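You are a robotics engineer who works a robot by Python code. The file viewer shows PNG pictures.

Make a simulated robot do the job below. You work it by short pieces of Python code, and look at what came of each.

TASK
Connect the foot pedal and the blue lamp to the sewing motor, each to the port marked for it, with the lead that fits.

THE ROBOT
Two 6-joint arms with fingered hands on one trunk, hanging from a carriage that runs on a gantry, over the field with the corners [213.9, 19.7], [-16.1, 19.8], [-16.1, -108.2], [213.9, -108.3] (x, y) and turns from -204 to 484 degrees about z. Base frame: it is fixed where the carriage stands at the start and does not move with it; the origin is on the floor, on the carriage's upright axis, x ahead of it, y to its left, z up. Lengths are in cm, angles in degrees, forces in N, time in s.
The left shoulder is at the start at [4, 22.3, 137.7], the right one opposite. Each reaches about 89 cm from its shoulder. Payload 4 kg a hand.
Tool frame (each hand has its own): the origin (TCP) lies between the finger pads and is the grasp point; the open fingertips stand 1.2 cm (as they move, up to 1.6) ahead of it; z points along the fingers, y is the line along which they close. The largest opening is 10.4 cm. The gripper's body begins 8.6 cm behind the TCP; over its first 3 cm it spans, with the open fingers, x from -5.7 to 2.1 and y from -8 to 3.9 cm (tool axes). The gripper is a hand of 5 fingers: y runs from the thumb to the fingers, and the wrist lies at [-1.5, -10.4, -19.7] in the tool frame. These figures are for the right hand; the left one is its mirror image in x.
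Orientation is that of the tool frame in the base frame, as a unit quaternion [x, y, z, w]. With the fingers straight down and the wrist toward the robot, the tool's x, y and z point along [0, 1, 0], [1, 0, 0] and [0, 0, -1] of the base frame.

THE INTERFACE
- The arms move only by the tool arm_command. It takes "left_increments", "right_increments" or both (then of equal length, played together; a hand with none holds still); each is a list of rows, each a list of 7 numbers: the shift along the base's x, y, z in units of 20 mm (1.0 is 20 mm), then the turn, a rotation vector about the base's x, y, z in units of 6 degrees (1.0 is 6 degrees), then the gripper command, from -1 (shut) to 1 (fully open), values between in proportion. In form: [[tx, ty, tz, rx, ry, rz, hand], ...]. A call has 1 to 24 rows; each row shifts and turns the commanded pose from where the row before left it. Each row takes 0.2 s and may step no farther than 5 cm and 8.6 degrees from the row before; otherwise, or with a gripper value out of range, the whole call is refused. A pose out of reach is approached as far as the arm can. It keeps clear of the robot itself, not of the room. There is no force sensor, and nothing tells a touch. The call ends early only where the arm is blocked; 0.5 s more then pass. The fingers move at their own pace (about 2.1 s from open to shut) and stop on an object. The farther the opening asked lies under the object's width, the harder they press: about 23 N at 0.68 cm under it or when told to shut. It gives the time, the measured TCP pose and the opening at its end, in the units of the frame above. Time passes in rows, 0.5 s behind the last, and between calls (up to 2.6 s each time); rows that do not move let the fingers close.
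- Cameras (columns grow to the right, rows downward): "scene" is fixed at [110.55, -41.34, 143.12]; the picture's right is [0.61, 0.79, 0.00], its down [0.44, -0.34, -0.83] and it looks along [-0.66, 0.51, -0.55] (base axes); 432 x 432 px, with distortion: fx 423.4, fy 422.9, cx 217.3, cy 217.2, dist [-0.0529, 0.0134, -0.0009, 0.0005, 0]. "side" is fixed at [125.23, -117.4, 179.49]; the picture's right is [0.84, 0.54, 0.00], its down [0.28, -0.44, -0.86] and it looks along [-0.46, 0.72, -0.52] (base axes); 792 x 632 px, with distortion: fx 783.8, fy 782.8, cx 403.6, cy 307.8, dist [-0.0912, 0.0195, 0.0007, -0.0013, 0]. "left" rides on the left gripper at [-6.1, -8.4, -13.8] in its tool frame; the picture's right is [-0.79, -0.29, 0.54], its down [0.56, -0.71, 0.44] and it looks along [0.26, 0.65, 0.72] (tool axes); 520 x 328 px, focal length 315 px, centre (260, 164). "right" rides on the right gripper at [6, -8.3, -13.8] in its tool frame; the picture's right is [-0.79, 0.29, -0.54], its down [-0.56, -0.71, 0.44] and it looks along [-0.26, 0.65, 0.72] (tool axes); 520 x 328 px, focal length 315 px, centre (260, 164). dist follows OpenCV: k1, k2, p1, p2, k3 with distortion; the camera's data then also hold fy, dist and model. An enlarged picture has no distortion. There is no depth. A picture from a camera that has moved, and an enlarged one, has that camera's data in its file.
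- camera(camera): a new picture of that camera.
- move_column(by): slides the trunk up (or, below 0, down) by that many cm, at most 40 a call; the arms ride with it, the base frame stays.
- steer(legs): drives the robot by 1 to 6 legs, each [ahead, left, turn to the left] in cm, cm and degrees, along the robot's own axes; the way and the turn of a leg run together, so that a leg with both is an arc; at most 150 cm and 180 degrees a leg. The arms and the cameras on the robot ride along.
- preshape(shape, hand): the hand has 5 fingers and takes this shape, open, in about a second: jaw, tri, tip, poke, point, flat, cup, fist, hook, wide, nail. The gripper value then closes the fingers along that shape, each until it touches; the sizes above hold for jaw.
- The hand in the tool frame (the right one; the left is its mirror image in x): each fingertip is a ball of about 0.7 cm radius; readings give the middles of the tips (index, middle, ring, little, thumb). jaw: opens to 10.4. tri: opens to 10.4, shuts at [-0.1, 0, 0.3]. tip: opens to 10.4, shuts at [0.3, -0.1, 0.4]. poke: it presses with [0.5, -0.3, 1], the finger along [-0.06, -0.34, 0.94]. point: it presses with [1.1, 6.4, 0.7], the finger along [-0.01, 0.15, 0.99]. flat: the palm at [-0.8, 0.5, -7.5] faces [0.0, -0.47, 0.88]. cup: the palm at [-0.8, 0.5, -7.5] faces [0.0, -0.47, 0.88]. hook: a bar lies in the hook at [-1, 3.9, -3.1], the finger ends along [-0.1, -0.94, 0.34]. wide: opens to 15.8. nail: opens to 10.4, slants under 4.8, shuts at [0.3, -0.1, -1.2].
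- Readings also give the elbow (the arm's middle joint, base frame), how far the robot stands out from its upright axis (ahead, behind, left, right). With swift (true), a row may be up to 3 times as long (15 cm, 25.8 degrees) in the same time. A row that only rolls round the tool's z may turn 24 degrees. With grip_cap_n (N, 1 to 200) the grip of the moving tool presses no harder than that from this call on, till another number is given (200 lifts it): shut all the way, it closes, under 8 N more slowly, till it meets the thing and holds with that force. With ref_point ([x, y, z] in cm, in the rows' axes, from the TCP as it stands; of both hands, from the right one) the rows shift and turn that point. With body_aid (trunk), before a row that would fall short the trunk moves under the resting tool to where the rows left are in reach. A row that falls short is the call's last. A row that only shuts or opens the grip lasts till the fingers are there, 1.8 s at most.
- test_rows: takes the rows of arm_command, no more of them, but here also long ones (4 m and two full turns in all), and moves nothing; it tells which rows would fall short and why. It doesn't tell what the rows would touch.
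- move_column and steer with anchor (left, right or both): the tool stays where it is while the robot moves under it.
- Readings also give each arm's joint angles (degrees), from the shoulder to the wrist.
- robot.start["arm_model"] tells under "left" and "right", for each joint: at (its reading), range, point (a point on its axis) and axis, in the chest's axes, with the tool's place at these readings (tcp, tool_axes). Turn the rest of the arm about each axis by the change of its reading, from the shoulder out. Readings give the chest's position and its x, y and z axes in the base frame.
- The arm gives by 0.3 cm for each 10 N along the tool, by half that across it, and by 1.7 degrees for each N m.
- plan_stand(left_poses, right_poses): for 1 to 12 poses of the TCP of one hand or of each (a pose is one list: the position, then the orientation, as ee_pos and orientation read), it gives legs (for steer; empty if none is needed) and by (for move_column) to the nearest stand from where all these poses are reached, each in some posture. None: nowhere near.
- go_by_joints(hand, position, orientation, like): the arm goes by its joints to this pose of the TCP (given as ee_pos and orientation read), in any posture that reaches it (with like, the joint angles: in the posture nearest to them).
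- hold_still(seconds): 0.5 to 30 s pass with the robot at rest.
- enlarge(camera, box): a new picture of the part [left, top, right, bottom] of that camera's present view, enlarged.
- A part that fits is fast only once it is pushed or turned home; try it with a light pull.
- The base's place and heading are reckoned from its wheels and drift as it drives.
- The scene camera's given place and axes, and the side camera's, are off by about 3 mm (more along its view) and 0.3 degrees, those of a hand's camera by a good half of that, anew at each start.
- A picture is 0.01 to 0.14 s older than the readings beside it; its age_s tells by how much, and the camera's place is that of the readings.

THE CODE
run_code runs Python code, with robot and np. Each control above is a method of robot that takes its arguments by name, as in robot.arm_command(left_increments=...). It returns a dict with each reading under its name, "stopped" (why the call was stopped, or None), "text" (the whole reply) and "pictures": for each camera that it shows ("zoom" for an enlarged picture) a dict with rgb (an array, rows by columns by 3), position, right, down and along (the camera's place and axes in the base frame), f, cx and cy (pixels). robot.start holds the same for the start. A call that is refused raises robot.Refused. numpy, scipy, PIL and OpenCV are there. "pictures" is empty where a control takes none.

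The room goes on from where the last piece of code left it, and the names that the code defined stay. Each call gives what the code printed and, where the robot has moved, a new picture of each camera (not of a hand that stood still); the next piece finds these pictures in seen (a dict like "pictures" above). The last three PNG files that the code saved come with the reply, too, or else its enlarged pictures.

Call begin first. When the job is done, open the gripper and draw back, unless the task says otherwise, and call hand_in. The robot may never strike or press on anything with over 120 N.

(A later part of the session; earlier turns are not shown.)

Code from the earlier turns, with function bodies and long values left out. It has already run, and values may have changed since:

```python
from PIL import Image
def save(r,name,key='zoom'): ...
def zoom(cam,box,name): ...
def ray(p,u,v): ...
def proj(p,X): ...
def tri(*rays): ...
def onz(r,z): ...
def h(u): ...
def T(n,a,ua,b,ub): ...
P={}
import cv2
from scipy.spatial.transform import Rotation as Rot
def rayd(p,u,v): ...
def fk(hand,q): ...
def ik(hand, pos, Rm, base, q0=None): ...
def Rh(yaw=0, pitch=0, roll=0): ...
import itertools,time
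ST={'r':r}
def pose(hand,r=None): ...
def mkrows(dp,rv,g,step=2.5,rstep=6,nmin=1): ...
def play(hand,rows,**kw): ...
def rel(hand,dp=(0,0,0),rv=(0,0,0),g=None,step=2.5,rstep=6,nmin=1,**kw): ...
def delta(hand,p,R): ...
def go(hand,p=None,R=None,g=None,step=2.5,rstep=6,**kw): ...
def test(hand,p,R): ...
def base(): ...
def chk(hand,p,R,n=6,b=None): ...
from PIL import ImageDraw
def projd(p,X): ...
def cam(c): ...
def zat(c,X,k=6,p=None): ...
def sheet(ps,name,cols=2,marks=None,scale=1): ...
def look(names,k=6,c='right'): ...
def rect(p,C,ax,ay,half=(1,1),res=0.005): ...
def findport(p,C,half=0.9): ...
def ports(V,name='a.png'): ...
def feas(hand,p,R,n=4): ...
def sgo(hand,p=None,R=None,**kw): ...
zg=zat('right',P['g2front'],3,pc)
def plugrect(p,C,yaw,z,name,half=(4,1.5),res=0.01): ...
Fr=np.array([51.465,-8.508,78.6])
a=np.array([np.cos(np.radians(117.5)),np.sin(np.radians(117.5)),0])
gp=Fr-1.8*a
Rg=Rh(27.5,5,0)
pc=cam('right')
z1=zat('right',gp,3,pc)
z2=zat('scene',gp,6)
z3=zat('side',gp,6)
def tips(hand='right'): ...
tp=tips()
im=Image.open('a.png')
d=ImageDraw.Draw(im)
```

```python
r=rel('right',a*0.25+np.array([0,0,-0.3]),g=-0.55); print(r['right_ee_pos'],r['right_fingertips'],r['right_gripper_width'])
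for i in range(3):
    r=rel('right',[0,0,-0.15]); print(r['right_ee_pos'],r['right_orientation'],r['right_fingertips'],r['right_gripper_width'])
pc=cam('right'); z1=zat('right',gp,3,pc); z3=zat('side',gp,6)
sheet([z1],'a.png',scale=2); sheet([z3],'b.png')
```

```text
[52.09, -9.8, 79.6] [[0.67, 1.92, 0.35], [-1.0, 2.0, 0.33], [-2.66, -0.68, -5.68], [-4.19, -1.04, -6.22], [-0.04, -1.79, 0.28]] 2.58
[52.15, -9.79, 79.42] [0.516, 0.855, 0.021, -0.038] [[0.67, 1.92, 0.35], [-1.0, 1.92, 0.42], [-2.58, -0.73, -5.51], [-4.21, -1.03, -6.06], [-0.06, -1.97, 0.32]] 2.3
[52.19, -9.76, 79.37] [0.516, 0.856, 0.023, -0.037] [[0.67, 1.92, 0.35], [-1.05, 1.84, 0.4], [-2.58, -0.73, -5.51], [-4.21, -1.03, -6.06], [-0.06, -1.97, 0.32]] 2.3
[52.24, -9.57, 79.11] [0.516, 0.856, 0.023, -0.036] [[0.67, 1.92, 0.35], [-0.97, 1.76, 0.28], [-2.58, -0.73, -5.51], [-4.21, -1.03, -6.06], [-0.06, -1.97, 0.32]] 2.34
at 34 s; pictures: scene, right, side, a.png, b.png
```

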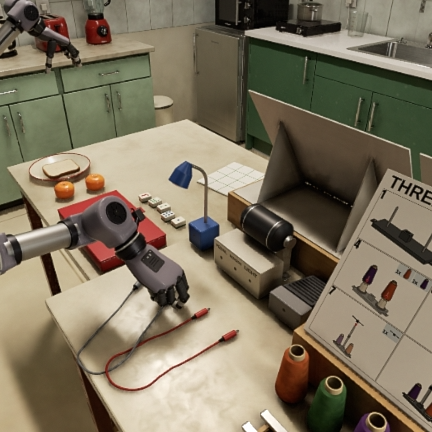

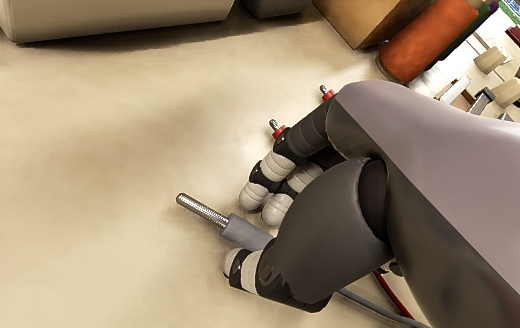

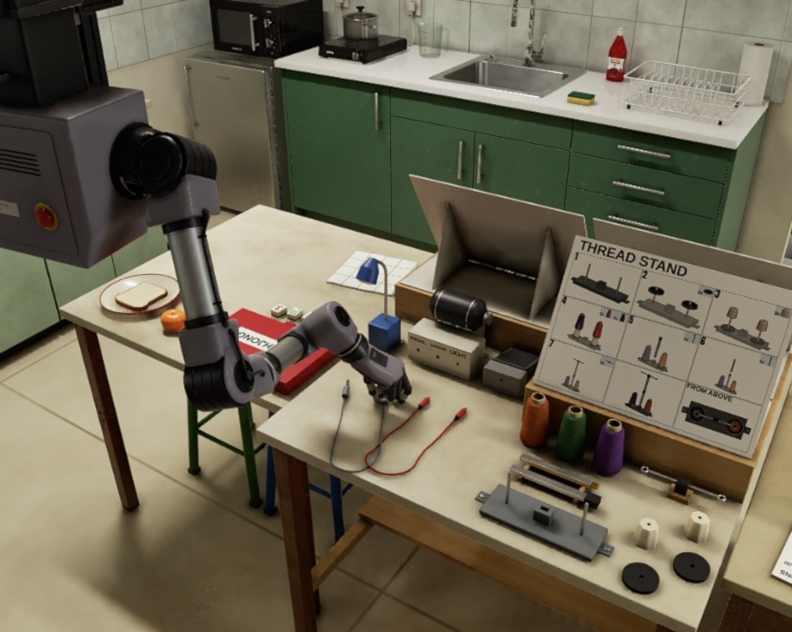

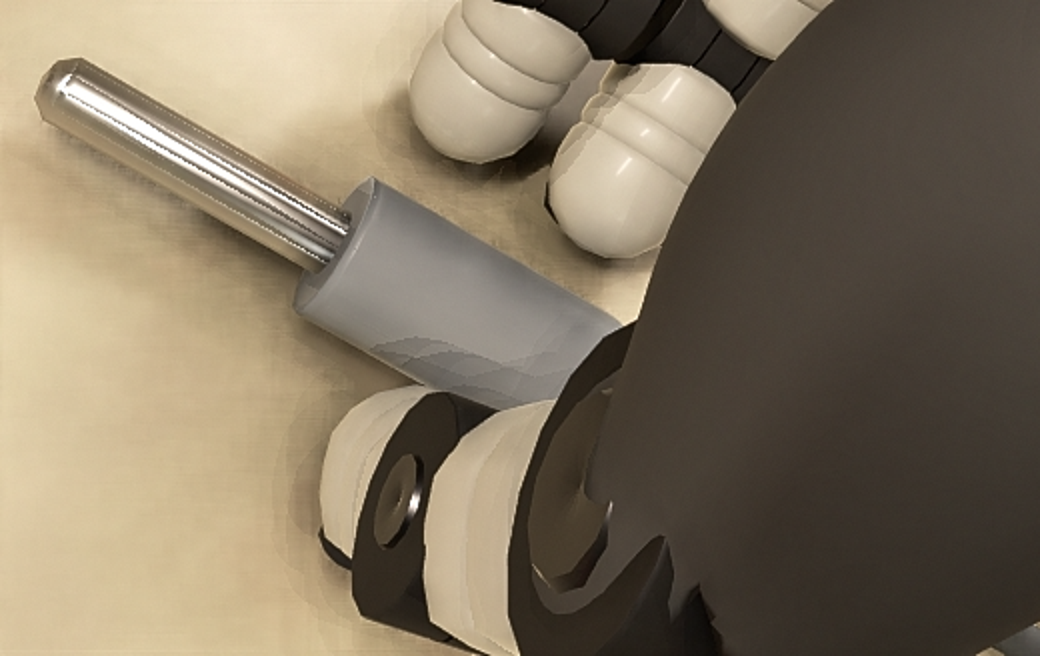

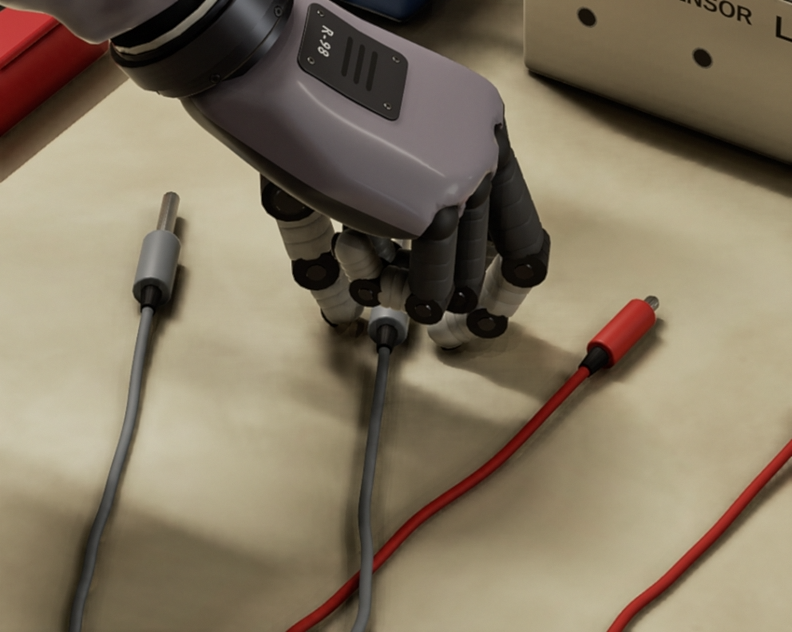

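```python
plugrect(z1,Fr,117.5,78.6,'c.png')
p,R=pose('right'); print(R.T@(Fr+0.2*a-p))
```

```text
[ 1.45 -0.19  0.64]
at 34 s; pictures: c.png
```

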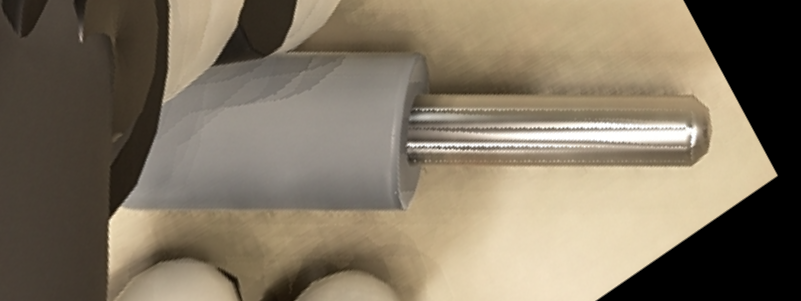

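```python
b=np.array([a[1],-a[0],0])
r=rel('right',-0.3*a-0.25*b); print(r['right_ee_pos'],r['right_fingertips'])
r=rel('right',g=-1,nmin=3); print(r['right_ee_pos'],r['right_fingertips'],r['right_gripper_width'])
pc=cam('right'); z1=zat('right',Fr,3,pc); z3=zat('side',gp,6)
sheet([z1],'a.png',scale=2); sheet([z3],'b.png')
```

```text
[52.12, -9.88, 79.28] [[0.67, 1.92, 0.35], [-1.02, 1.92, 0.43], [-2.58, -0.73, -5.51], [-4.21, -1.03, -6.06], [-0.06, -1.97, 0.32]]
[52.08, -10.08, 79.1] [[0.56, 0.97, 0.45], [-0.95, 1.02, 0.3], [-2.57, -0.68, -6.03], [-4.17, -1.0, -6.62], [0.03, -1.19, 0.29]] 0.83
at 37 s; pictures: scene, right, side, a.png, b.png
```

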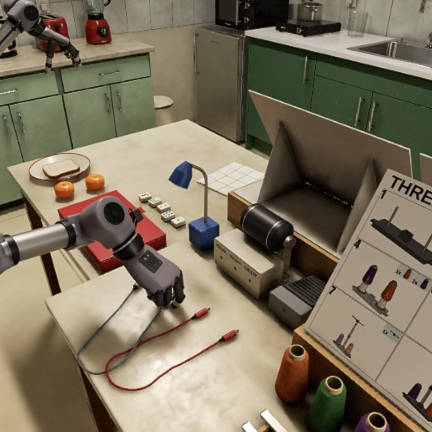

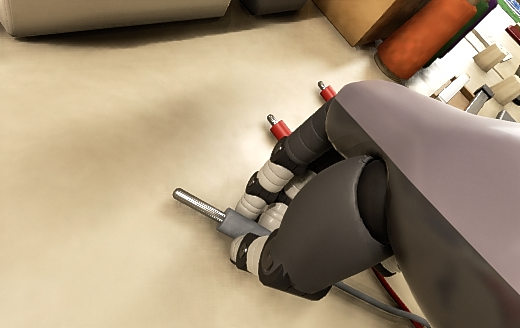

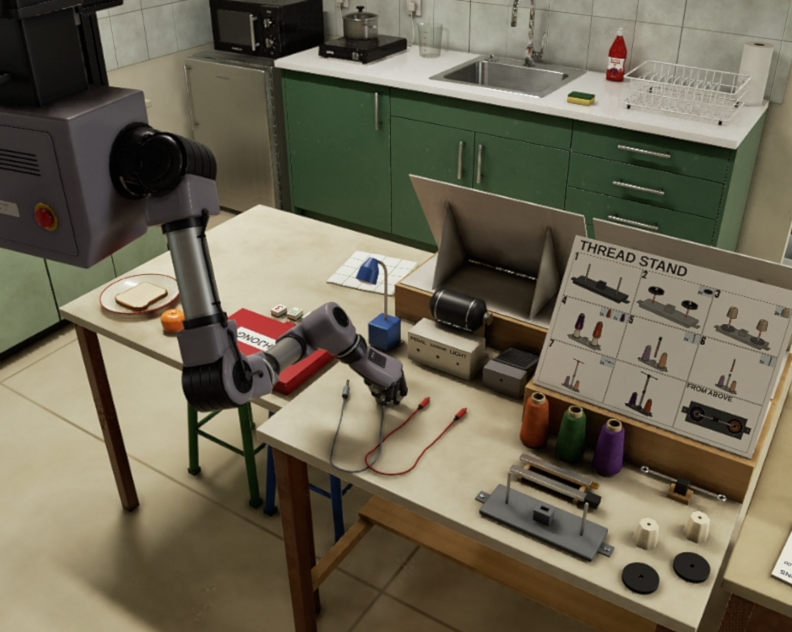

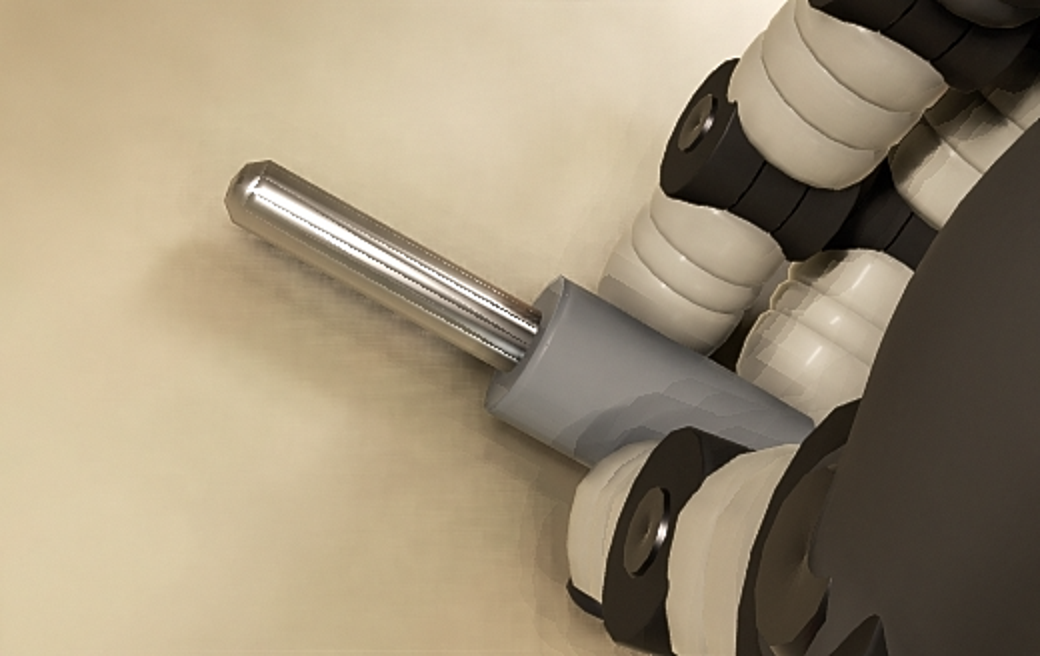

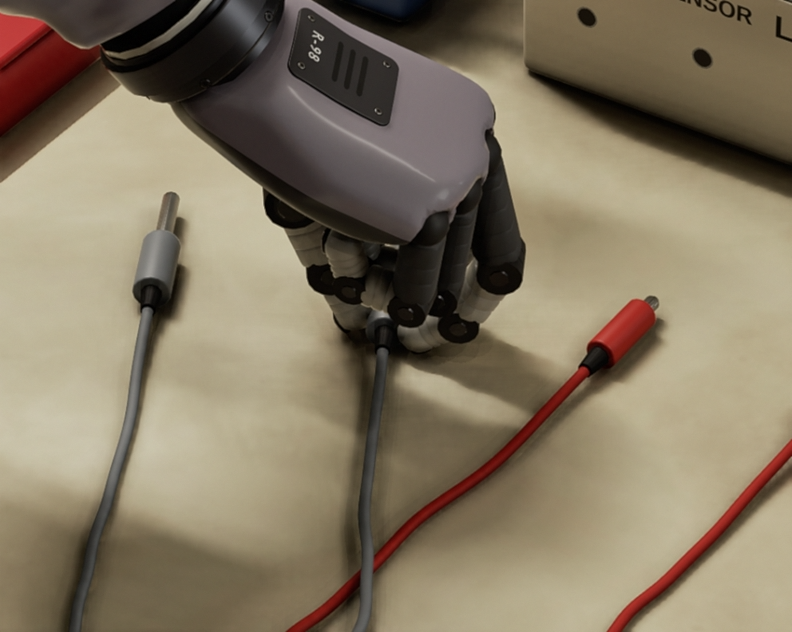

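```python
r=rel('right',[0,0,4],step=0.8); print(r['right_ee_pos'],r['right_fingertips'],r['right_gripper_width'])
p,R=pose('right')
pc=cam('right'); z1=zat('right',p+R@[2.2,0,0.3],3,pc); z3=zat('side',p,6); z2=zat('scene',p,6)
sheet([z1],'a.png',scale=2); sheet([z3,z2],'b.png')
```

```text
[51.97, -10.15, 82.98] [[0.56, 0.97, 0.45], [-0.95, 1.02, 0.3], [-2.7, -0.55, -6.56], [-4.27, -0.59, -7.09], [0.02, -1.23, 0.16]] 0.82
at 38 s; pictures: scene, right, side, a.png, b.png
```

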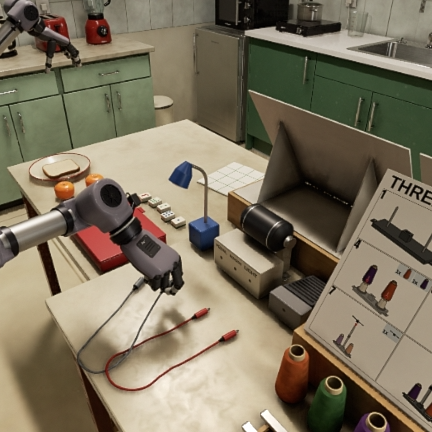

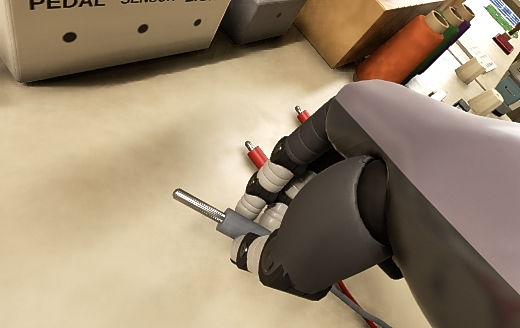

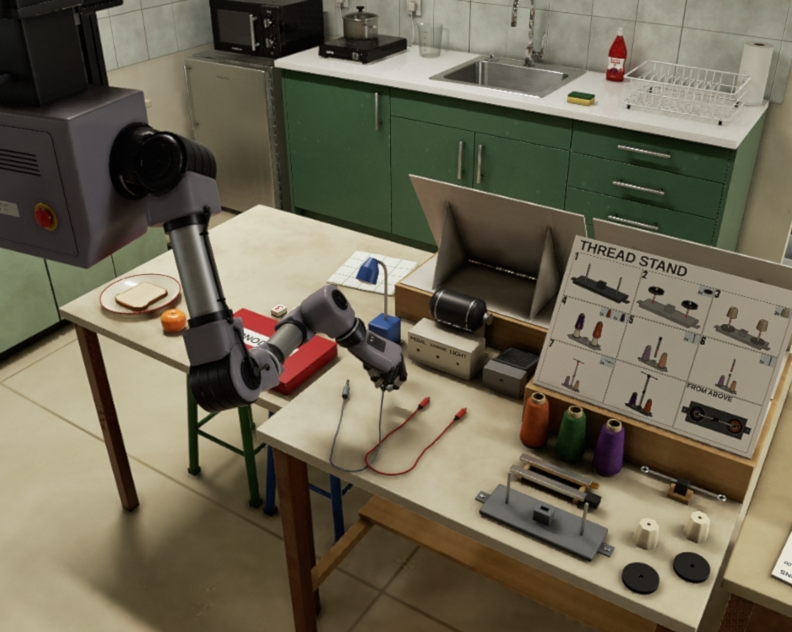

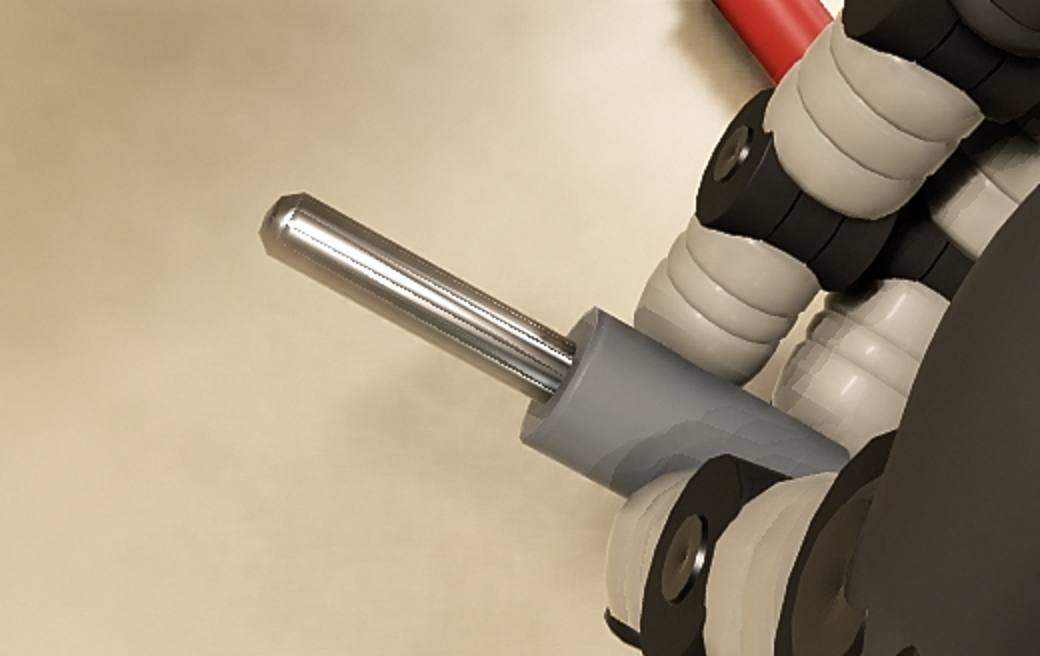

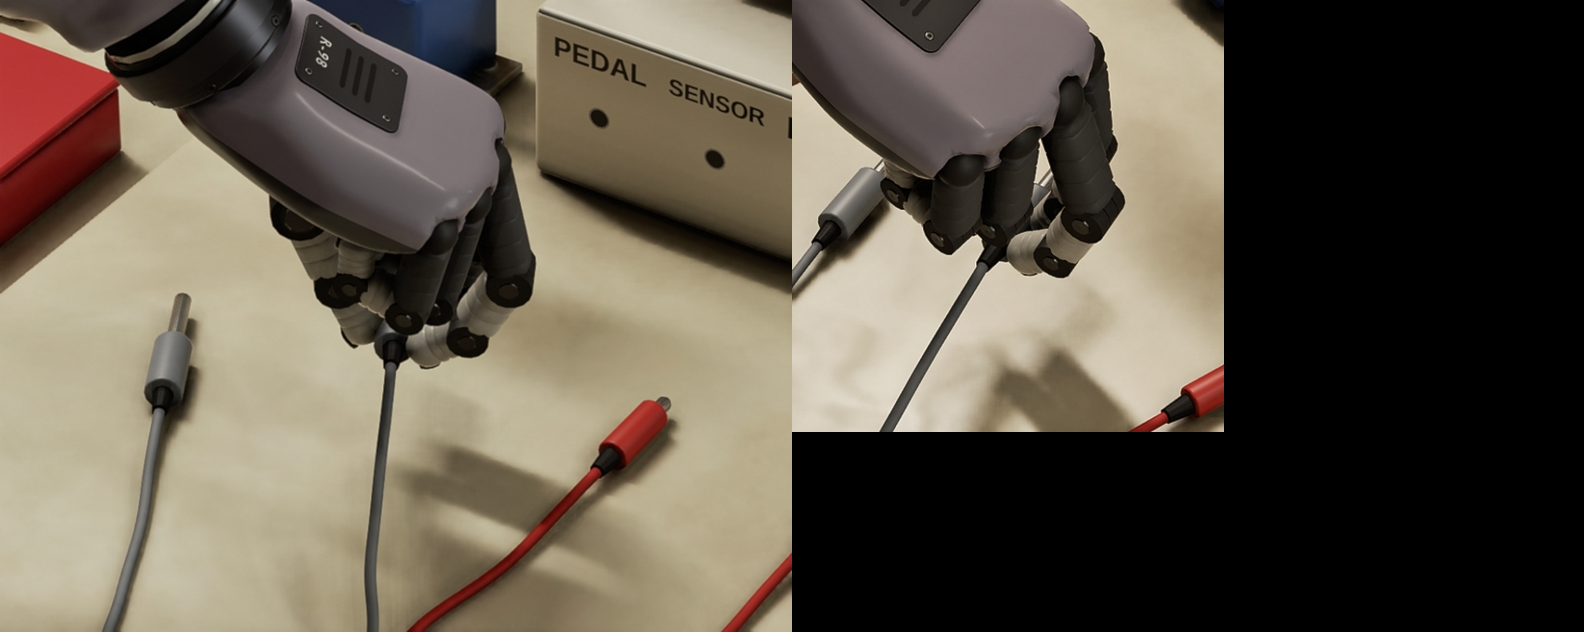

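```python
pl=cam('left'); pL,RL=pose('left')
CL=RL.T@(pl['position']-pL); CLR=RL.T@np.array([pl['right'],pl['down'],pl['along']]).T; print(CL,CLR)
u_,s_,vt_=np.linalg.svd(CLR); CLR=u_@vt_
LS=[([1.5,-10.4,-19.7],6),([1.5,-6,-14],4.5),([1.5,-1.5,-8.5],5),([1.5,0,-3.5],5),([-6.1,-8.4,-14.5],2.5)]
BOX=[([-60,-25,0],[35,70,77.2]),([34,-34,0],[135,60,78]),([3,-16,77],[31,4,82]),([36,-1,95],[42.5,10,103]),([36,5.5,77],[42.5,13,84]),([38.5,8,77],[40,10.5,101]),([47,5.5,77],[64,19,85.3]),([49,11,85],[64,19,93]),([35,19.5,77],[80,45,114]),([-20,-22,77],[2,3,84]),([66,5,77],[76,18,84]),([78.5,-1,77],[130,20,113])]
def bdist(X):
    return min(np.linalg.norm(np.maximum(0,np.maximum(np.array(l)-X,X-np.array(u)))) for l,u in BOX)
def camR(C,Tg,uv,roll):
    d=np.array(Tg)-C; d=d/np.linalg.norm(d)
    v=np.array([(uv[0]-260)/315,(uv[1]-164)/315,1]); v/=np.linalg.norm(v); vt=CLR@v
    ax=np.cross(vt,d); R1=Rot.from_rotvec(ax/np.linalg.norm(ax)*np.arccos(vt@d)).as_matrix()
    R=Rot.from_rotvec(d*np.radians(roll)).as_matrix()@R1
    return np.array(C)-R@CL,R
res=[];t0=time.time()
for C in itertools.product([14,20,26],[-8,-3],[87,92]):
  for uv in [(330,130),(440,160)]:
    for roll in range(0,360,30):
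        p,R=camR(np.array(C,float),[52,4,81.5],uv,roll)
        cl=min(bdist(p+R@np.array(c))-r_ for c,r_ in LS)
        if cl<2: continue
        for q0 in ([10,0,0,70,0,-60,0],[10,0,0,70,90,60,-90],[10,0,0,70,-90,60,90]):
            q,e,pts,m=ik('left',p,R,base(),q0)
            if e<0.05 and m>3: res.append((round(m),C,uv,roll,round(cl,1),q.round(0),p.round(0),pts[3].round(0),pts[5].round(0)))
res.sort(key=lambda a:-a[0])
for x in res[:25]: print(*x)
print(time.time()-t0)
```

```text
[ -6.01  -8.36 -13.99] [[-0.79  0.56  0.26]
 [-0.29 -0.71  0.65]
 [ 0.54  0.44  0.72]]
15.697704553604126
at 38 s; pictures: none, as the robot has not moved
```

```python
def lsearch(Cs,Tg,b,uvs=[(330,130),(440,160)],rolls=range(0,360,30),top=15):
    res=[]
    Rb=Rot.from_euler('z',b[2],degrees=True).as_matrix(); sh=Rb@[4,22.3,0]+[b[0],b[1],b[3]]
    for C in Cs:
      for uv in uvs:
        for roll in rolls:
            p,R=camR(np.array(C,float),Tg,uv,roll)
            w=Rb.T@(p+R@[1.5,-10.4,-19.7]-sh)
            if np.linalg.norm(w)>66 or w[1]<-24: continue
            cl=min(bdist(p+R@np.array(c))-r_ for c,r_ in LS)
            if cl<2: continue
            for q0 in ([10,0,0,70,0,-60,0],[10,0,0,70,90,60,-90],[10,0,0,70,-90,60,90]):
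                q,e,pts,m=ik('left',p,R,b,q0)
                if e<0.05 and m>3: res.append((round(m),C,uv,roll,round(cl,1),q.round(0),p.round(0),pts[3].round(0),pts[5].round(0)))
    res.sort(key=lambda a:-a[0])
    for x in res[:top]: print(*x)
    return res
t0=time.time()
res=lsearch(list(itertools.product([-2,5],[-12,-4],[92,98])),[52,4,81.5],base())
print(time.time()-t0)
res=lsearch(list(itertools.product([18,24],[-10,-4],[91])),[52,4,81.5],(28,-43,90,134.7))
print(time.time()-t0)
```

```text
15 (-2, -12, 98) (330, 130) 120 3.5 [   6.   -8.    0.   72. -114.   79.  112.] [11. -5. 89.] [ -9. -37. 101.] [-10.  -6.  98.]
15 (-2, -12, 98) (440, 160) 120 5.7 [   3.   -8.    0.   76. -103.   66.  100.] [ 9.  0. 92.] [ -8. -39. 101.] [-11.  -8.  98.]
15 (-2, -4, 98) (440, 160) 90 3.3 [  18.   -8.    0.   53. -106.   67.  115.] [10.  5. 89.] [-10. -31. 103.] [-11.  -0.  96.]
14 (-2, -12, 92) (330, 130) 150 2.6 [   7.   -9.    0.   66. -110.   76.   73.] [11. -2. 87.] [ -8. -37. 101.] [-9. -6. 95.]
14 (-2, -12, 92) (440, 160) 120 2.0 [  5.  -9.   0.  61. -91.  66.  81.] [ 9.  1. 88.] [ -8. -38. 101.] [-11.  -8.  92.]
14 (-2, -4, 92) (440, 160) 120 2.8 [ 24.  -9.   0.  37. -91.  72.  68.] [11.  7. 89.] [ -9. -27. 105.] [-10.   1.  93.]
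14 (-2, -4, 98) (330, 130) 120 3.8 [  24.   -9.    0.   48. -115.   81.  101.] [11.  2. 89.] [-10. -28. 105.] [-9.  3. 98.]
14 (-2, -4, 98) (440, 160) 120 8.3 [  20.   -9.    0.   55. -102.   71.   88.] [11.  7. 93.] [ -9. -30. 104.] [-10.   1.  99.]
13 (-2, -12, 92) (440, 160) 150 5.3 [  4. -10.   0.  69. -92.  73.  58.] [10.  0. 93.] [ -7. -38. 101.] [-10.  -8.  95.]
13 (-2, -12, 98) (330, 130) 150 6.7 [   6.  -10.    0.   79. -118.   80.   89.] [11. -2. 91.] [ -8. -37. 101.] [ -9.  -6. 102.]
13 (-2, -4, 92) (330, 130) 150 3.2 [  24.  -10.    0.   43. -110.   79.   62.] [13.  4. 87.] [ -9. -27. 105.] [-8.  2. 96.]
13 (-2, -4, 92) (440, 160) 150 5.7 [ 20. -10.   0.  48. -93.  80.  47.] [12.  6. 93.] [ -8. -29. 104.] [-9.  1. 96.]
12 (-2, -12, 92) (440, 160) 120 2.0 [  3. -11.   0.  87.  76. -69. -74.] [ 9.  1. 88.] [ -7. -39. 101.] [-11.  -8.  92.]
12 (-2, -12, 92) (440, 160) 120 2.0 [  3. -11.   0.  87.  76. -69. -74.] [ 9.  1. 88.] [ -7. -39. 101.] [-11.  -8.  92.]
12 (-2, -12, 92) (440, 160) 300 2.5 [ -17.  -11.    0.   89. -120.   89.  -89.] [ 15. -16.  90.] [ -5. -50. 101.] [ -7. -20.  95.]
19.868572473526
19 (18, -4, 91) (440, 160) 120 2.4 [ 12.  -4.   0.  53. -89.  61.  79.] [30.  8. 86.] [  8. -29. 102.] [ 9.  0. 92.]
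17 (18, -10, 91) (330, 130) 180 3.6 [  -2.   -6.    0.   81. -111.   64.   58.] [30.  2. 87.] [ 10. -37. 100.] [12. -6. 98.]
17 (18, -10, 91) (440, 160) 150 4.8 [ -2.  -6.   0.  74. -87.  58.  63.] [29.  4. 89.] [  9. -37. 100.] [ 9. -7. 94.]
17 (18, -4, 91) (440, 160) 120 2.4 [ 10.  -6.   0.  79.  77. -63. -74.] [30.  8. 86.] [  9. -30. 101.] [ 9.  0. 92.]
17 (18, -4, 91) (440, 160) 120 2.4 [ 10.  -6.   0.  79.  77. -63. -74.] [30.  8. 86.] [  9. -30. 101.] [ 9.  0. 92.]
17 (18, -4, 91) (440, 160) 150 3.2 [ 10.  -6.   0.  61. -90.  67.  56.] [31.  7. 90.] [  9. -30. 102.] [10.  0. 95.]
16 (18, -10, 91) (440, 160) 150 4.8 [ -4.  -7.   0.  99.  77. -60. -90.] [29.  4. 89.] [ 10. -38. 100.] [ 9. -7. 94.]
16 (18, -10, 91) (440, 160) 150 4.8 [ -4.  -7.   0.  99.  77. -60. -90.] [29.  4. 89.] [ 10. -38. 100.] [ 9. -7. 94.]
16 (18, -4, 91) (330, 130) 180 2.1 [   9.   -7.    0.   68. -112.   71.   51.] [32.  6. 88.] [ 10. -30. 101.] [13.  0. 98.]
16 (18, -4, 91) (440, 160) 150 3.2 [  8.  -7.   0.  87.  79. -70. -98.] [31.  7. 90.] [ 10. -31. 101.] [10.  0. 95.]
16 (18, -4, 91) (440, 160) 150 3.2 [  8.  -7.   0.  87.  79. -70. -98.] [31.  7. 90.] [ 10. -31. 101.] [10.  0. 95.]
15 (18, -10, 91) (440, 160) 180 3.1 [ -4.  -8.   0.  82. -91.  66.  40.] [30.  2. 93.] [ 10. -39. 100.] [11. -8. 97.]
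14 (18, -4, 91) (440, 160) 270 4.7 [  -8.   -9.    0.   86. -114.   88.  -52.] [35. -7. 92.] [ 11. -41. 101.] [ 13. -10.  97.]
12 (18, -10, 91) (440, 160) 180 3.1 [  -6.  -11.    0.  106.   76.  -69. -116.] [30.  2. 93.] [ 12. -40. 101.] [11. -8. 97.]
12 (18, -10, 91) (440, 160) 180 3.1 [  -6.  -11.    0.  106.   76.  -69. -116.] [30.  2. 93.] [ 12. -40. 101.] [11. -8. 97.]
22.296790599822998
at 38 s; pictures: none, as the robot has not moved
```

```python
pLc,RLc=camR(np.array([-1,-9,96.]),[52,4,81.5],(410,150),130)
print(pLc,min(bdist(pLc+RLc@np.array(c))-r_ for c,r_ in LS))
chk('left',pLc+[0,0,8],RLc,8)
print(ik('left',pLc,RLc,base(),[3,-11,0,87,76,-69,-74]))
```

```text
[11.26  2.23 90.97] 6.16406034858192
   0.12 [ 24.  25.   0. 106.  33. -87.   3.] 0.0 elbow [-29. -32. 107.] wrist [-37.  -6. 124.] 28
   0.25 [ 19.  22.   0. 112.  37. -84.  -1.] 0.0 elbow [-27. -33. 105.] wrist [-34.  -7. 122.] 31
   0.38 [ 15.  16.   0. 116.  40. -81.  -7.] 0.0 elbow [-23. -35. 103.] wrist [-30.  -8. 120.] 28
   0.5 [ 12.   9.   0. 118.  44. -80. -15.] 0.0 elbow [-19. -35. 102.] wrist [-27.  -8. 117.] 26
   0.62 [ 10.   1.   0. 118.  47. -80. -25.] 0.0 elbow [-14. -36. 101.] wrist [-23.  -8. 114.] 24
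   0.75 [  8.  -7.   0. 115.  50. -81. -37.] 0.0 elbow [ -9. -36. 101.] wrist [-19.  -7. 111.] 16
   0.88 [  8. -14.   0. 110.  54. -83. -48.] 0.0 elbow [ -5. -36. 102.] wrist [-14.  -6. 108.] 9
   1.0 [  8. -21.   0. 103.  57. -85. -60.] 0.0 elbow [ -2. -35. 103.] wrist [ -9.  -4. 106.] 2
(array([  8.3 , -16.12,   0.  ,  89.35,  63.21, -77.51, -71.55]), np.float64(4.7025872162652265e-14), array([[ -5.44, -43.53, 134.65],
       [-12.42, -44.6 , 134.65],
       [ -9.8 , -42.75, 124.84],
       [ -4.15, -35.48, 102.37],
       [ -4.83, -25.28, 100.82],
       [ -9.19,  -4.05,  97.52],
       [ -4.15,  -1.98,  96.69]]), np.float64(6.876178432976108))
at 38 s; pictures: none, as the robot has not moved
```

```python
ST['r']=robot.preshape(shape='fist',hand='left')
sgo('left',pLc+[-2,0,5],RLc)
sgo('left',pLc,RLc)
sgo('right',[50.6,-4,82.5],Rh(0,5,30),step=1.5,rstep=4)
p,R=pose('right')
pl=cam('left'); zl=zat('left',p+[0,4,0],6,pl); sheet([zl],'a.png',scale=2)
```

```text
left at [4.64, 2.46, 97.01] err [ 4.62 -0.23 -1.04] [ 3.27 -2.95 -6.24] w 9.61
left at [4.65, 2.46, 97.02] err [ 6.61 -0.23 -6.05] [ 3.33 -2.85 -6.21] w 9.61
right at [50.5, -4.02, 82.57] err [ 0.1   0.02 -0.07] [0.04 0.28 0.26] w 0.73
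at 47 s; pictures: scene, right, left, side, a.png
```

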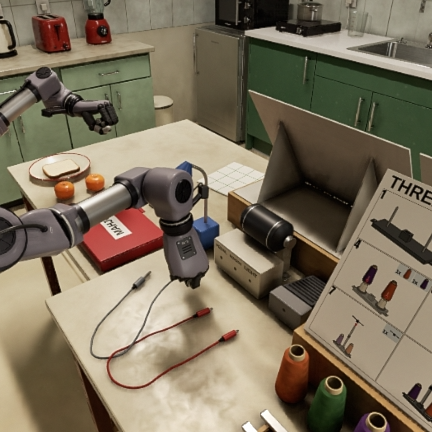

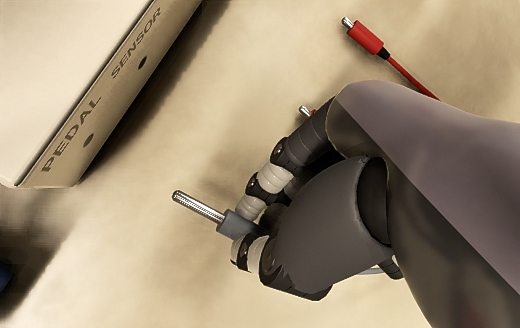

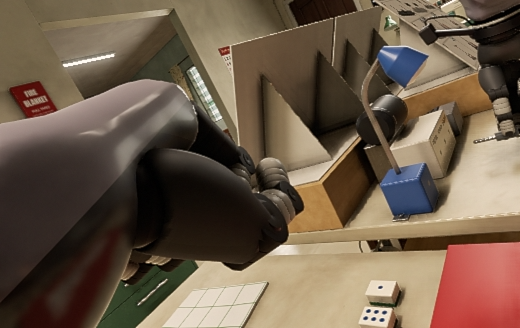

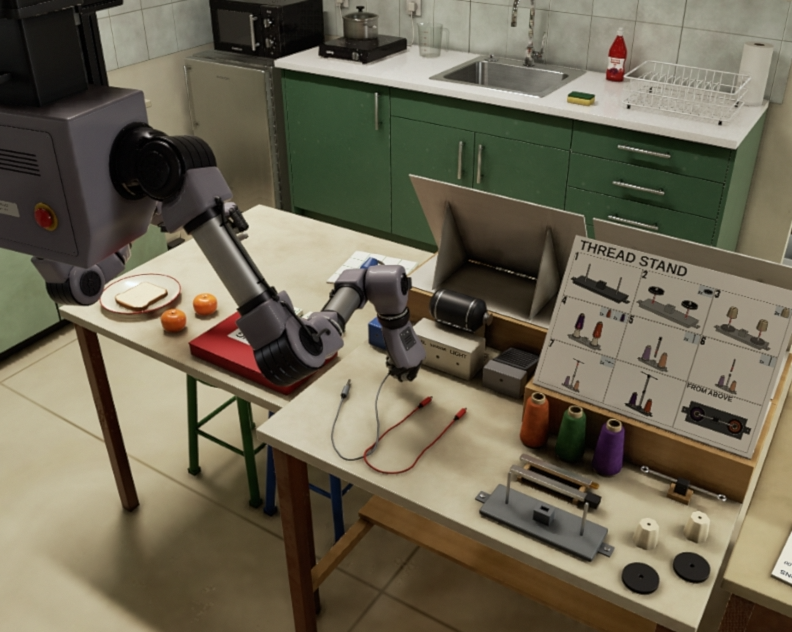

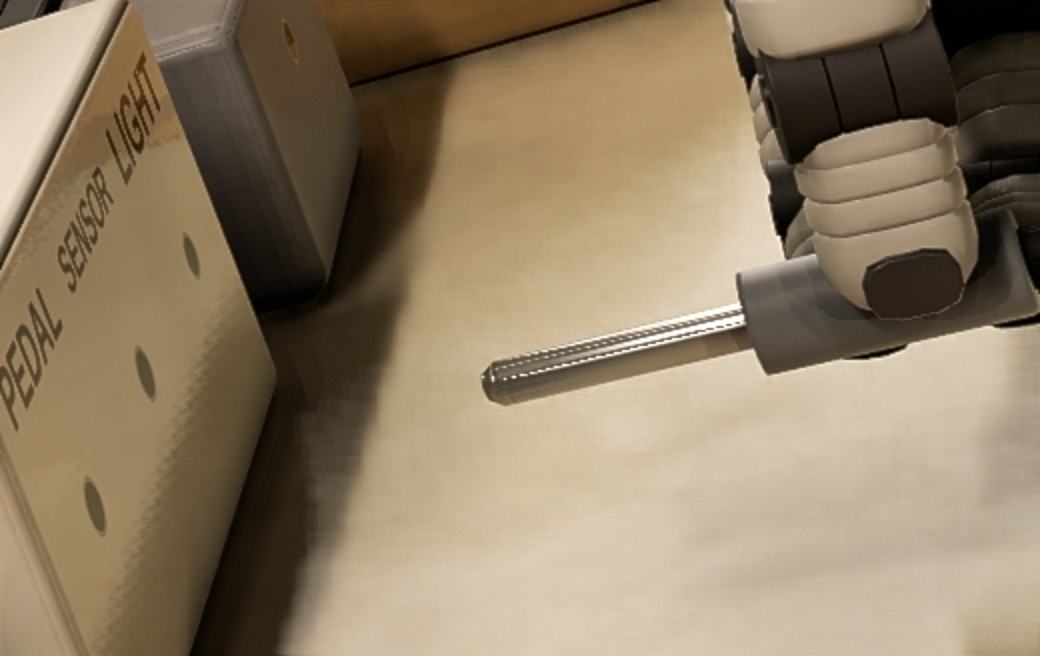

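```python
from scipy.optimize import minimize
PL={'g':dict(rp=0.3175,L=3.0,rb=0.7),'r':dict(rp=0.275,L=0.95,rb=0.65)}
def projN(p,X):
    d=np.asarray(X)-p['position']; z=d@p['along']
    return np.stack([p['cx']+p['f']*(d@p['right'])/z,p['cy']+p['f']*(d@p['down'])/z],-1)
def silh(p,F,a,m,bodylen=0.45):
    v=F+a*m['L']/2-p['position']; v/=np.linalg.norm(v); n=np.cross(a,v); n/=np.linalg.norm(n); w=np.cross(n,a)
    X=[];N=[]
    for s in np.linspace(0.25,m['L']-0.2,24 if m['L']>2 else 10):
        for sg in(1,-1): X.append(F+a*s+sg*n*m['rp']); N.append(sg*n)
    for s in np.linspace(-bodylen,-0.08,6):
        for sg in(1,-1): X.append(F+a*s+sg*n*m['rb']); N.append(sg*n)
    sw=1 if (a@v)<0 else -1   # side of the end circles that stands out
    for t in np.linspace(-0.8,0.8,7): X.append(F+a*m['L']+(m['rp']-0.12)*(n*np.sin(t)+sw*w*np.cos(t))); N.append(a)
    for t in [-1.2,-1.05,-0.9,-0.75,0.75,0.9,1.05,1.2]: X.append(F+(m['rb']-0.02)*(n*np.sin(t)+sw*w*np.cos(t))); N.append(a)
    X=np.array(X);N=np.array(N); U=projN(p,X); D=projN(p,X+0.01*N)-U; D/=np.linalg.norm(D,axis=1)[:,None]
    return U,D
def grads(p,sig):
    g=cv2.GaussianBlur(p['rgb'].astype('f4'),(0,0),sig); return cv2.Sobel(g,cv2.CV_32F,1,0),cv2.Sobel(g,cv2.CV_32F,0,1)
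def fitplug(p,F,a,m,span=0.6,aspan=6,bodylen=0.45):
    v=F+a*m['L']/2-p['position']; v/=np.linalg.norm(v); n=np.cross(a,v); n/=np.linalg.norm(n)
    def par(x):
        a2=a+n*np.radians(x[2]); a2/=np.linalg.norm(a2); M=F+a*(m['L']/2+x[0])+n*x[1]; return M-a2*m['L']/2,a2
    pxcm=p['f']/np.linalg.norm(F-p['position'])
    def mk(sig):
        gx,gy=grads(p,sig)
        def sc(x):
            U,D=silh(p,*par(x),m,bodylen); u=U[:,:1].astype('f4'); w=U[:,1:].astype('f4')
            e=cv2.remap(gx,u,w,cv2.INTER_LINEAR)[:,0]*D[:,:1]+cv2.remap(gy,u,w,cv2.INTER_LINEAR)[:,0]*D[:,1:]
            return -np.sqrt(np.linalg.norm(e,axis=1)+1).mean()
        return sc
    sc=mk(max(1.0,0.035*pxcm))
    cand=[(sc((i,j,k)),(i,j,k)) for i in np.arange(-span,span+.01,0.12) for j in np.arange(-span,span+.01,0.06) for k in np.arange(-aspan,aspan+.1,3)]
    cand.sort(); sc2=mk(max(0.8,0.015*pxcm)); best=None
    for _,x in cand[:4]:
        for f_ in (sc,sc2):
            o=minimize(f_,x,method='Nelder-Mead',options=dict(xatol=0.002,fatol=1e-4,initial_simplex=np.array(x)+np.array([[0,0,0],[.04,0,0],[0,.02,0],[0,0,1]]))); x=o.x
        if best is None or o.fun<best.fun: best=o
    return par(best.x)
def overlay(p,F,a,m,extra=[],scale=2,bodylen=0.45):
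    im=Image.fromarray(p['rgb']); im=im.resize((im.width*scale,im.height*scale),Image.BICUBIC); d=ImageDraw.Draw(im)
    for u,v in (silh(p,F,a,m,bodylen)[0]+.5)*scale-.5: d.ellipse([u-1,v-1,u+1,v+1],fill=(0,255,0))
    for X in extra:
        u,v=(proj(p,X)+.5)*scale-.5; d.line([u-5,v,u+5,v],fill=(255,0,255)); d.line([u,v-5,u,v+5],fill=(255,0,255))
    return im
def stack(ims,name):
    S=Image.new('RGB',(max(i.width for i in ims),sum(i.height for i in ims))); y=0
    for i in ims: S.paste(i,(0,y)); y+=i.height
    S.save(name)
print(ST['r']['left_joint angles'],ST['r']['right_fingertips'])
F0=p+R@[1.75,0,0.1]; a0=R@np.array([np.cos(np.radians(3)),0,np.sin(np.radians(3))])
pc=cam('right'); zr=zat('right',F0+a0*1.0,4,pc); zrp=zat('right',P['mP'],6,pc)
Fr_,ar_=fitplug(zr,F0,a0,PL['g']); Fl_,al_=fitplug(zl,F0,a0,PL['g'],span=0.9)
Xr,d,vis1=findport(zrp,P['mP']); print(Xr,d)
Xl,d,vis2=findport(zl,P['mP'],1.8); print(Xl,d)
stack([overlay(zr,Fr_,ar_,PL['g']),overlay(zl,Fl_,al_,PL['g'],[Xl])],'a.png')
stack([Image.fromarray(vis1),Image.fromarray(vis2)],'b.png')
```

```text
[7.1, -11.6, 0.0, 105.4, 59.3, -80.1, -54.1] [[0.56, 0.97, 0.45], [-0.95, 1.02, 0.3], [-2.7, -0.55, -6.56], [-4.27, -0.59, -7.09], [-0.12, -1.19, 0.35]]
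[50.45  5.8  80.77] 0.77
[51.04  5.8  81.21] 0.76
at 47 s; pictures: a.png, b.png
```

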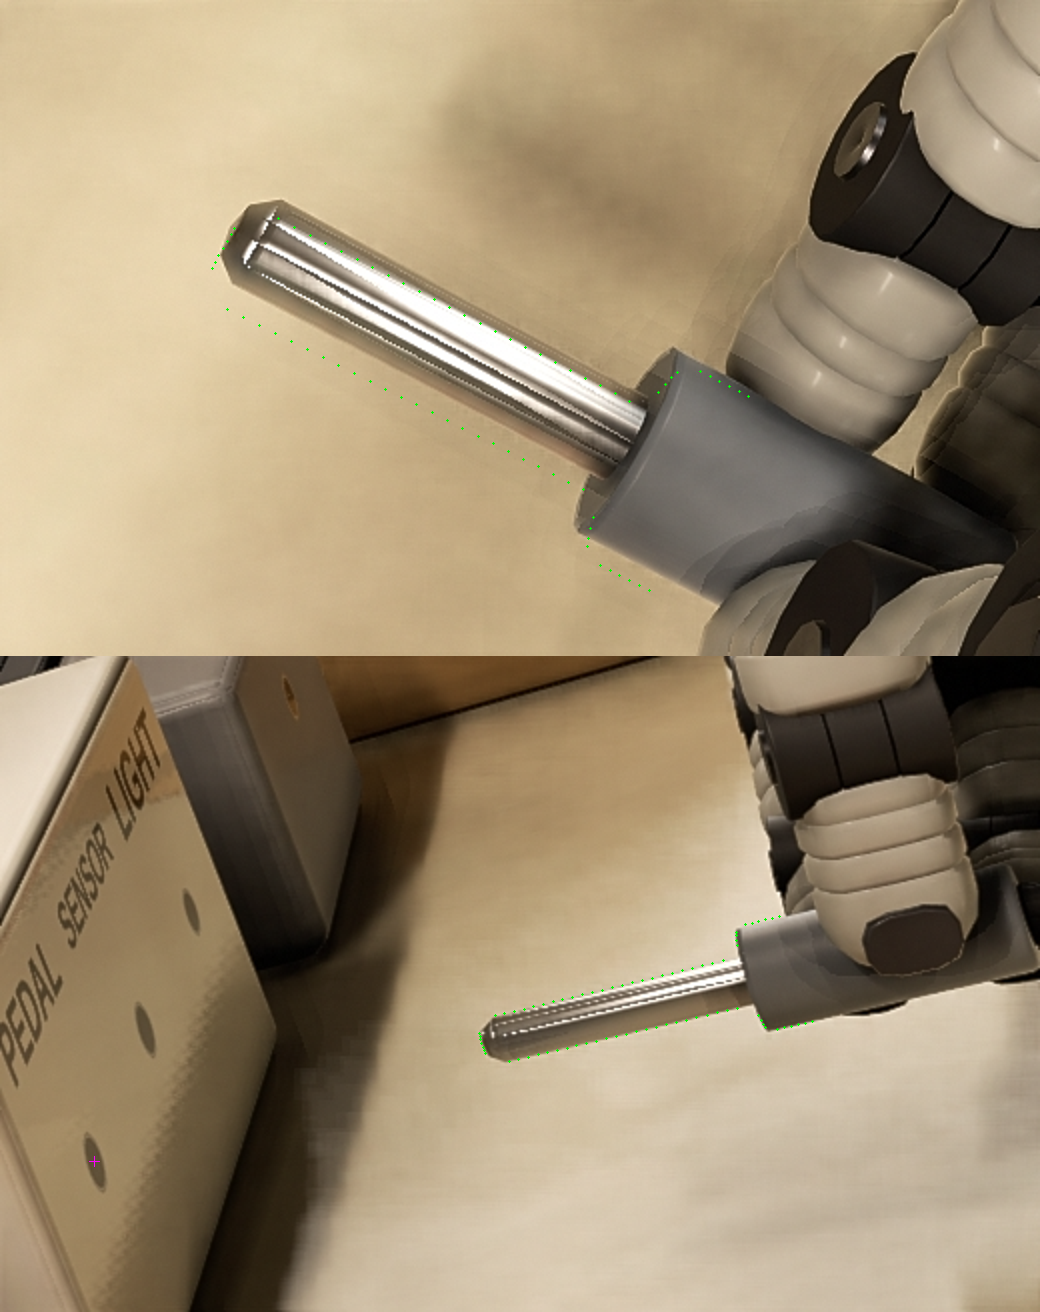

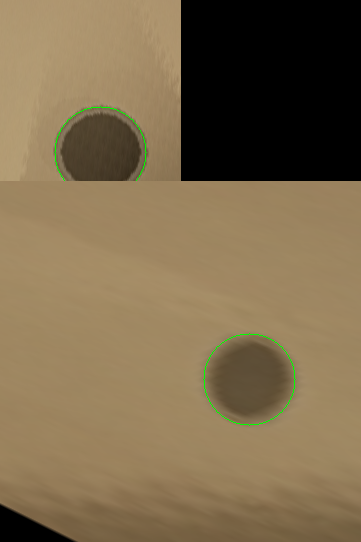

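```python
def fitplug(p,F,a,m,span=0.6,aspan=6,bodylen=0.45,signed=True):
    v=F+a*m['L']/2-p['position']; v/=np.linalg.norm(v); n=np.cross(a,v); n/=np.linalg.norm(n)
    def par(x):
        a2=a+n*np.radians(x[2]); a2/=np.linalg.norm(a2); M=F+a*(m['L']/2+x[0])+n*x[1]; return M-a2*m['L']/2,a2
    pxcm=p['f']/np.linalg.norm(F-p['position'])
    def mk(sig):
        gx,gy=grads(p,sig)
        def sc(x):
            U,D=silh(p,*par(x),m,bodylen); u=U[:,:1].astype('f4'); w=U[:,1:].astype('f4')
            e=cv2.remap(gx,u,w,cv2.INTER_LINEAR)[:,0]*D[:,:1]+cv2.remap(gy,u,w,cv2.INTER_LINEAR)[:,0]*D[:,1:]
            mag=np.linalg.norm(e,axis=1)
            if signed: mag=np.where(e.sum(1)>0,mag,0.05*mag)
            return -np.sqrt(mag+1).mean()
        return sc
    sc=mk(max(1.0,0.035*pxcm))
    cand=[(sc((i,j,k)),(i,j,k)) for i in np.arange(-span,span+.01,0.12) for j in np.arange(-span,span+.01,0.06) for k in np.arange(-aspan,aspan+.1,3)]
    cand.sort(); sc2=mk(max(0.8,0.015*pxcm)); best=None
    for _,x in cand[:4]:
        for f_ in (sc,sc2):
            o=minimize(f_,x,method='Nelder-Mead',options=dict(xatol=0.002,fatol=1e-4,initial_simplex=np.array(x)+np.array([[0,0,0],[.04,0,0],[0,.02,0],[0,0,1]]))); x=o.x
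        if best is None or o.fun<best.fun: best=o
    return par(best.x)
def unit(v): return np.array(v)/np.linalg.norm(v)
def solve(views,port,m):
    # views: (camera position, F, a, seen port point)
    rf=[];rt=[];ns=[]
    for C,F,a_,Xp in views:
        d=unit(Xp-C); sh=(port-C)-((port-C)@d)*d
        rf.append((C+sh,unit(F-C))); rt.append((C+sh,unit(F+a_*m['L']-C))); ns.append(unit(np.cross(F-C,a_)))
    ax=unit(np.cross(ns[0],ns[1])); ax*=np.sign(ax[1])
    Tt,e=tri(*rt); Ff,e2=tri(*rf)
    # refine sideways place by the two axis planes only
    A=np.array([ns[0],ns[1],ax]); bb=np.array([ns[0]@rt[0][0],ns[1]@rt[1][0],ax@Tt]); Tt=np.linalg.solve(A,bb)
    print('tip-port',Tt-port,'yaw(+left) %.1f pitch(+up) %.1f'%(np.degrees(np.arctan2(-ax[0],ax[1])),np.degrees(np.arcsin(ax[2]))),'res',e,e2)
    return Tt,ax
Fr_,ar_=fitplug(zr,F0,a0,PL['g'])
Xr,d,vis1=findport(zrp,P['mP'],1.5)
port=np.array([50.5,5.7,81.45])
Tt,ax=solve([(zr['position'],Fr_,ar_,Xr),(zl['position'],Fl_,al_,Xl)],port,PL['g'])
print('tool tip',R.T@(Tt-p),R.T@ax)
stack([overlay(zr,Fr_,ar_,PL['g'])],'a.png')
```

```text
tip-port [-0.26 -5.02  0.53] yaw(+left) 2.1 pitch(+up) 0.3 res [0.0, 0.0] [0.07, 0.07]
tool tip [4.62 0.05 1.06] [ 0.99 -0.04  0.1 ]
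at 47 s; pictures: a.png
```

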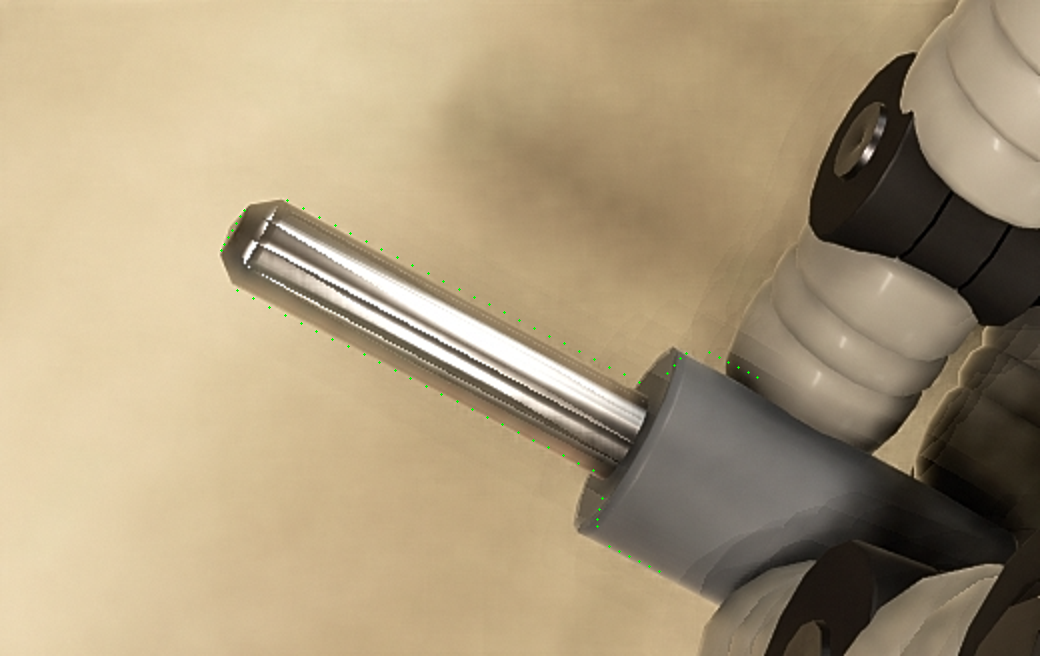

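```python
def fitplug(p,F,a,m,span=0.6,aspan=6,bodylen=0.35,signed=True):
    v=F+a*m['L']/2-p['position']; dist=np.linalg.norm(v); v/=dist; n=unit(np.cross(a,v))
    def par(x):
        a2=unit(a+n*np.radians(x[2])); M=F+a*(m['L']/2+x[0])+n*x[1]
        if len(x)>3: M=p['position']+(M-p['position'])*(1+np.clip(x[3],-0.08,0.08))
        return M-a2*m['L']/2,a2
    pxcm=p['f']/dist
    def mk(sig):
        gx,gy=grads(p,sig)
        def sc(x):
            U,D=silh(p,*par(x),m,bodylen); u=U[:,:1].astype('f4'); w=U[:,1:].astype('f4')
            e=cv2.remap(gx,u,w,cv2.INTER_LINEAR)[:,0]*D[:,:1]+cv2.remap(gy,u,w,cv2.INTER_LINEAR)[:,0]*D[:,1:]
            mag=np.linalg.norm(e,axis=1)
            if signed: mag=np.where(e.sum(1)>0,mag,0.05*mag)
            return -np.sqrt(mag+1).mean()
        return sc
    sc=mk(max(1.0,0.03*pxcm))
    cand=[(sc((i,j,k)),(i,j,k,0)) for i in np.arange(-span,span+.01,0.1) for j in np.arange(-span,span+.01,0.05) for k in np.arange(-aspan,aspan+.1,2)]
    cand.sort(); sc2=mk(max(0.8,0.012*pxcm)); best=None
    for _,x in cand[:6]:
        for f_ in (sc,sc2):
            o=minimize(f_,x,method='Nelder-Mead',options=dict(xatol=0.002,fatol=1e-4,initial_simplex=np.array(x)+np.vstack([np.zeros(4),np.diag([.04,.02,1,.015])]))); x=o.x
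        if best is None or o.fun<best.fun: best=o
    return par(best.x)
def straight(p,F,a,m,res=0.005):
    v=unit(F+a*m['L']/2-p['position']); n=unit(np.cross(a,v))
    im,A,B=rect(p,F+a*(m['L']/2-0.3),a,n,(m['L']/2+1.0,0.9),res); im=Image.fromarray(im); d=ImageDraw.Draw(im)
    X=lambda s:(s-(m['L']/2-0.3)-A[0])/res; Y=lambda t:(t-B[0])/res
    for sg in(1,-1):
        for s in np.arange(0.1,m['L'],0.2): d.line([X(s),Y(sg*m['rp']),X(s+0.06),Y(sg*m['rp'])],fill=(0,255,0))
        for s in np.arange(-1.2,0,0.2): d.line([X(s),Y(sg*m['rb']),X(s+0.06),Y(sg*m['rb'])],fill=(0,255,0))
    for s in(0,m['L']): d.line([X(s),Y(-.1),X(s),Y(.1)],fill=(0,255,0))
    return im
Fr_,ar_=fitplug(zr,Tt-3*ax,ax,PL['g'],span=0.4); Fl_,al_=fitplug(zl,Fl_,al_,PL['g'],span=0.2,aspan=2)
Tt,ax=solve([(zr['position'],Fr_,ar_,Xr),(zl['position'],Fl_,al_,Xl)],port,PL['g'])
print('tool tip',R.T@(Tt-p),R.T@ax,'mono',R.T@(Fr_+3*ar_-p))
stack([straight(zr,Fr_,ar_,PL['g']),straight(zl,Fl_,al_,PL['g'])],'a.png')
```

```text
tip-port [-0.25 -5.04  0.5 ] yaw(+left) 1.1 pitch(+up) -0.4 res [0.01, 0.01] [0.01, 0.01]
tool tip [4.61 0.07 1.07] [ 0.99 -0.02  0.1 ] mono [4.51 0.18 1.36]
at 47 s; pictures: a.png
```

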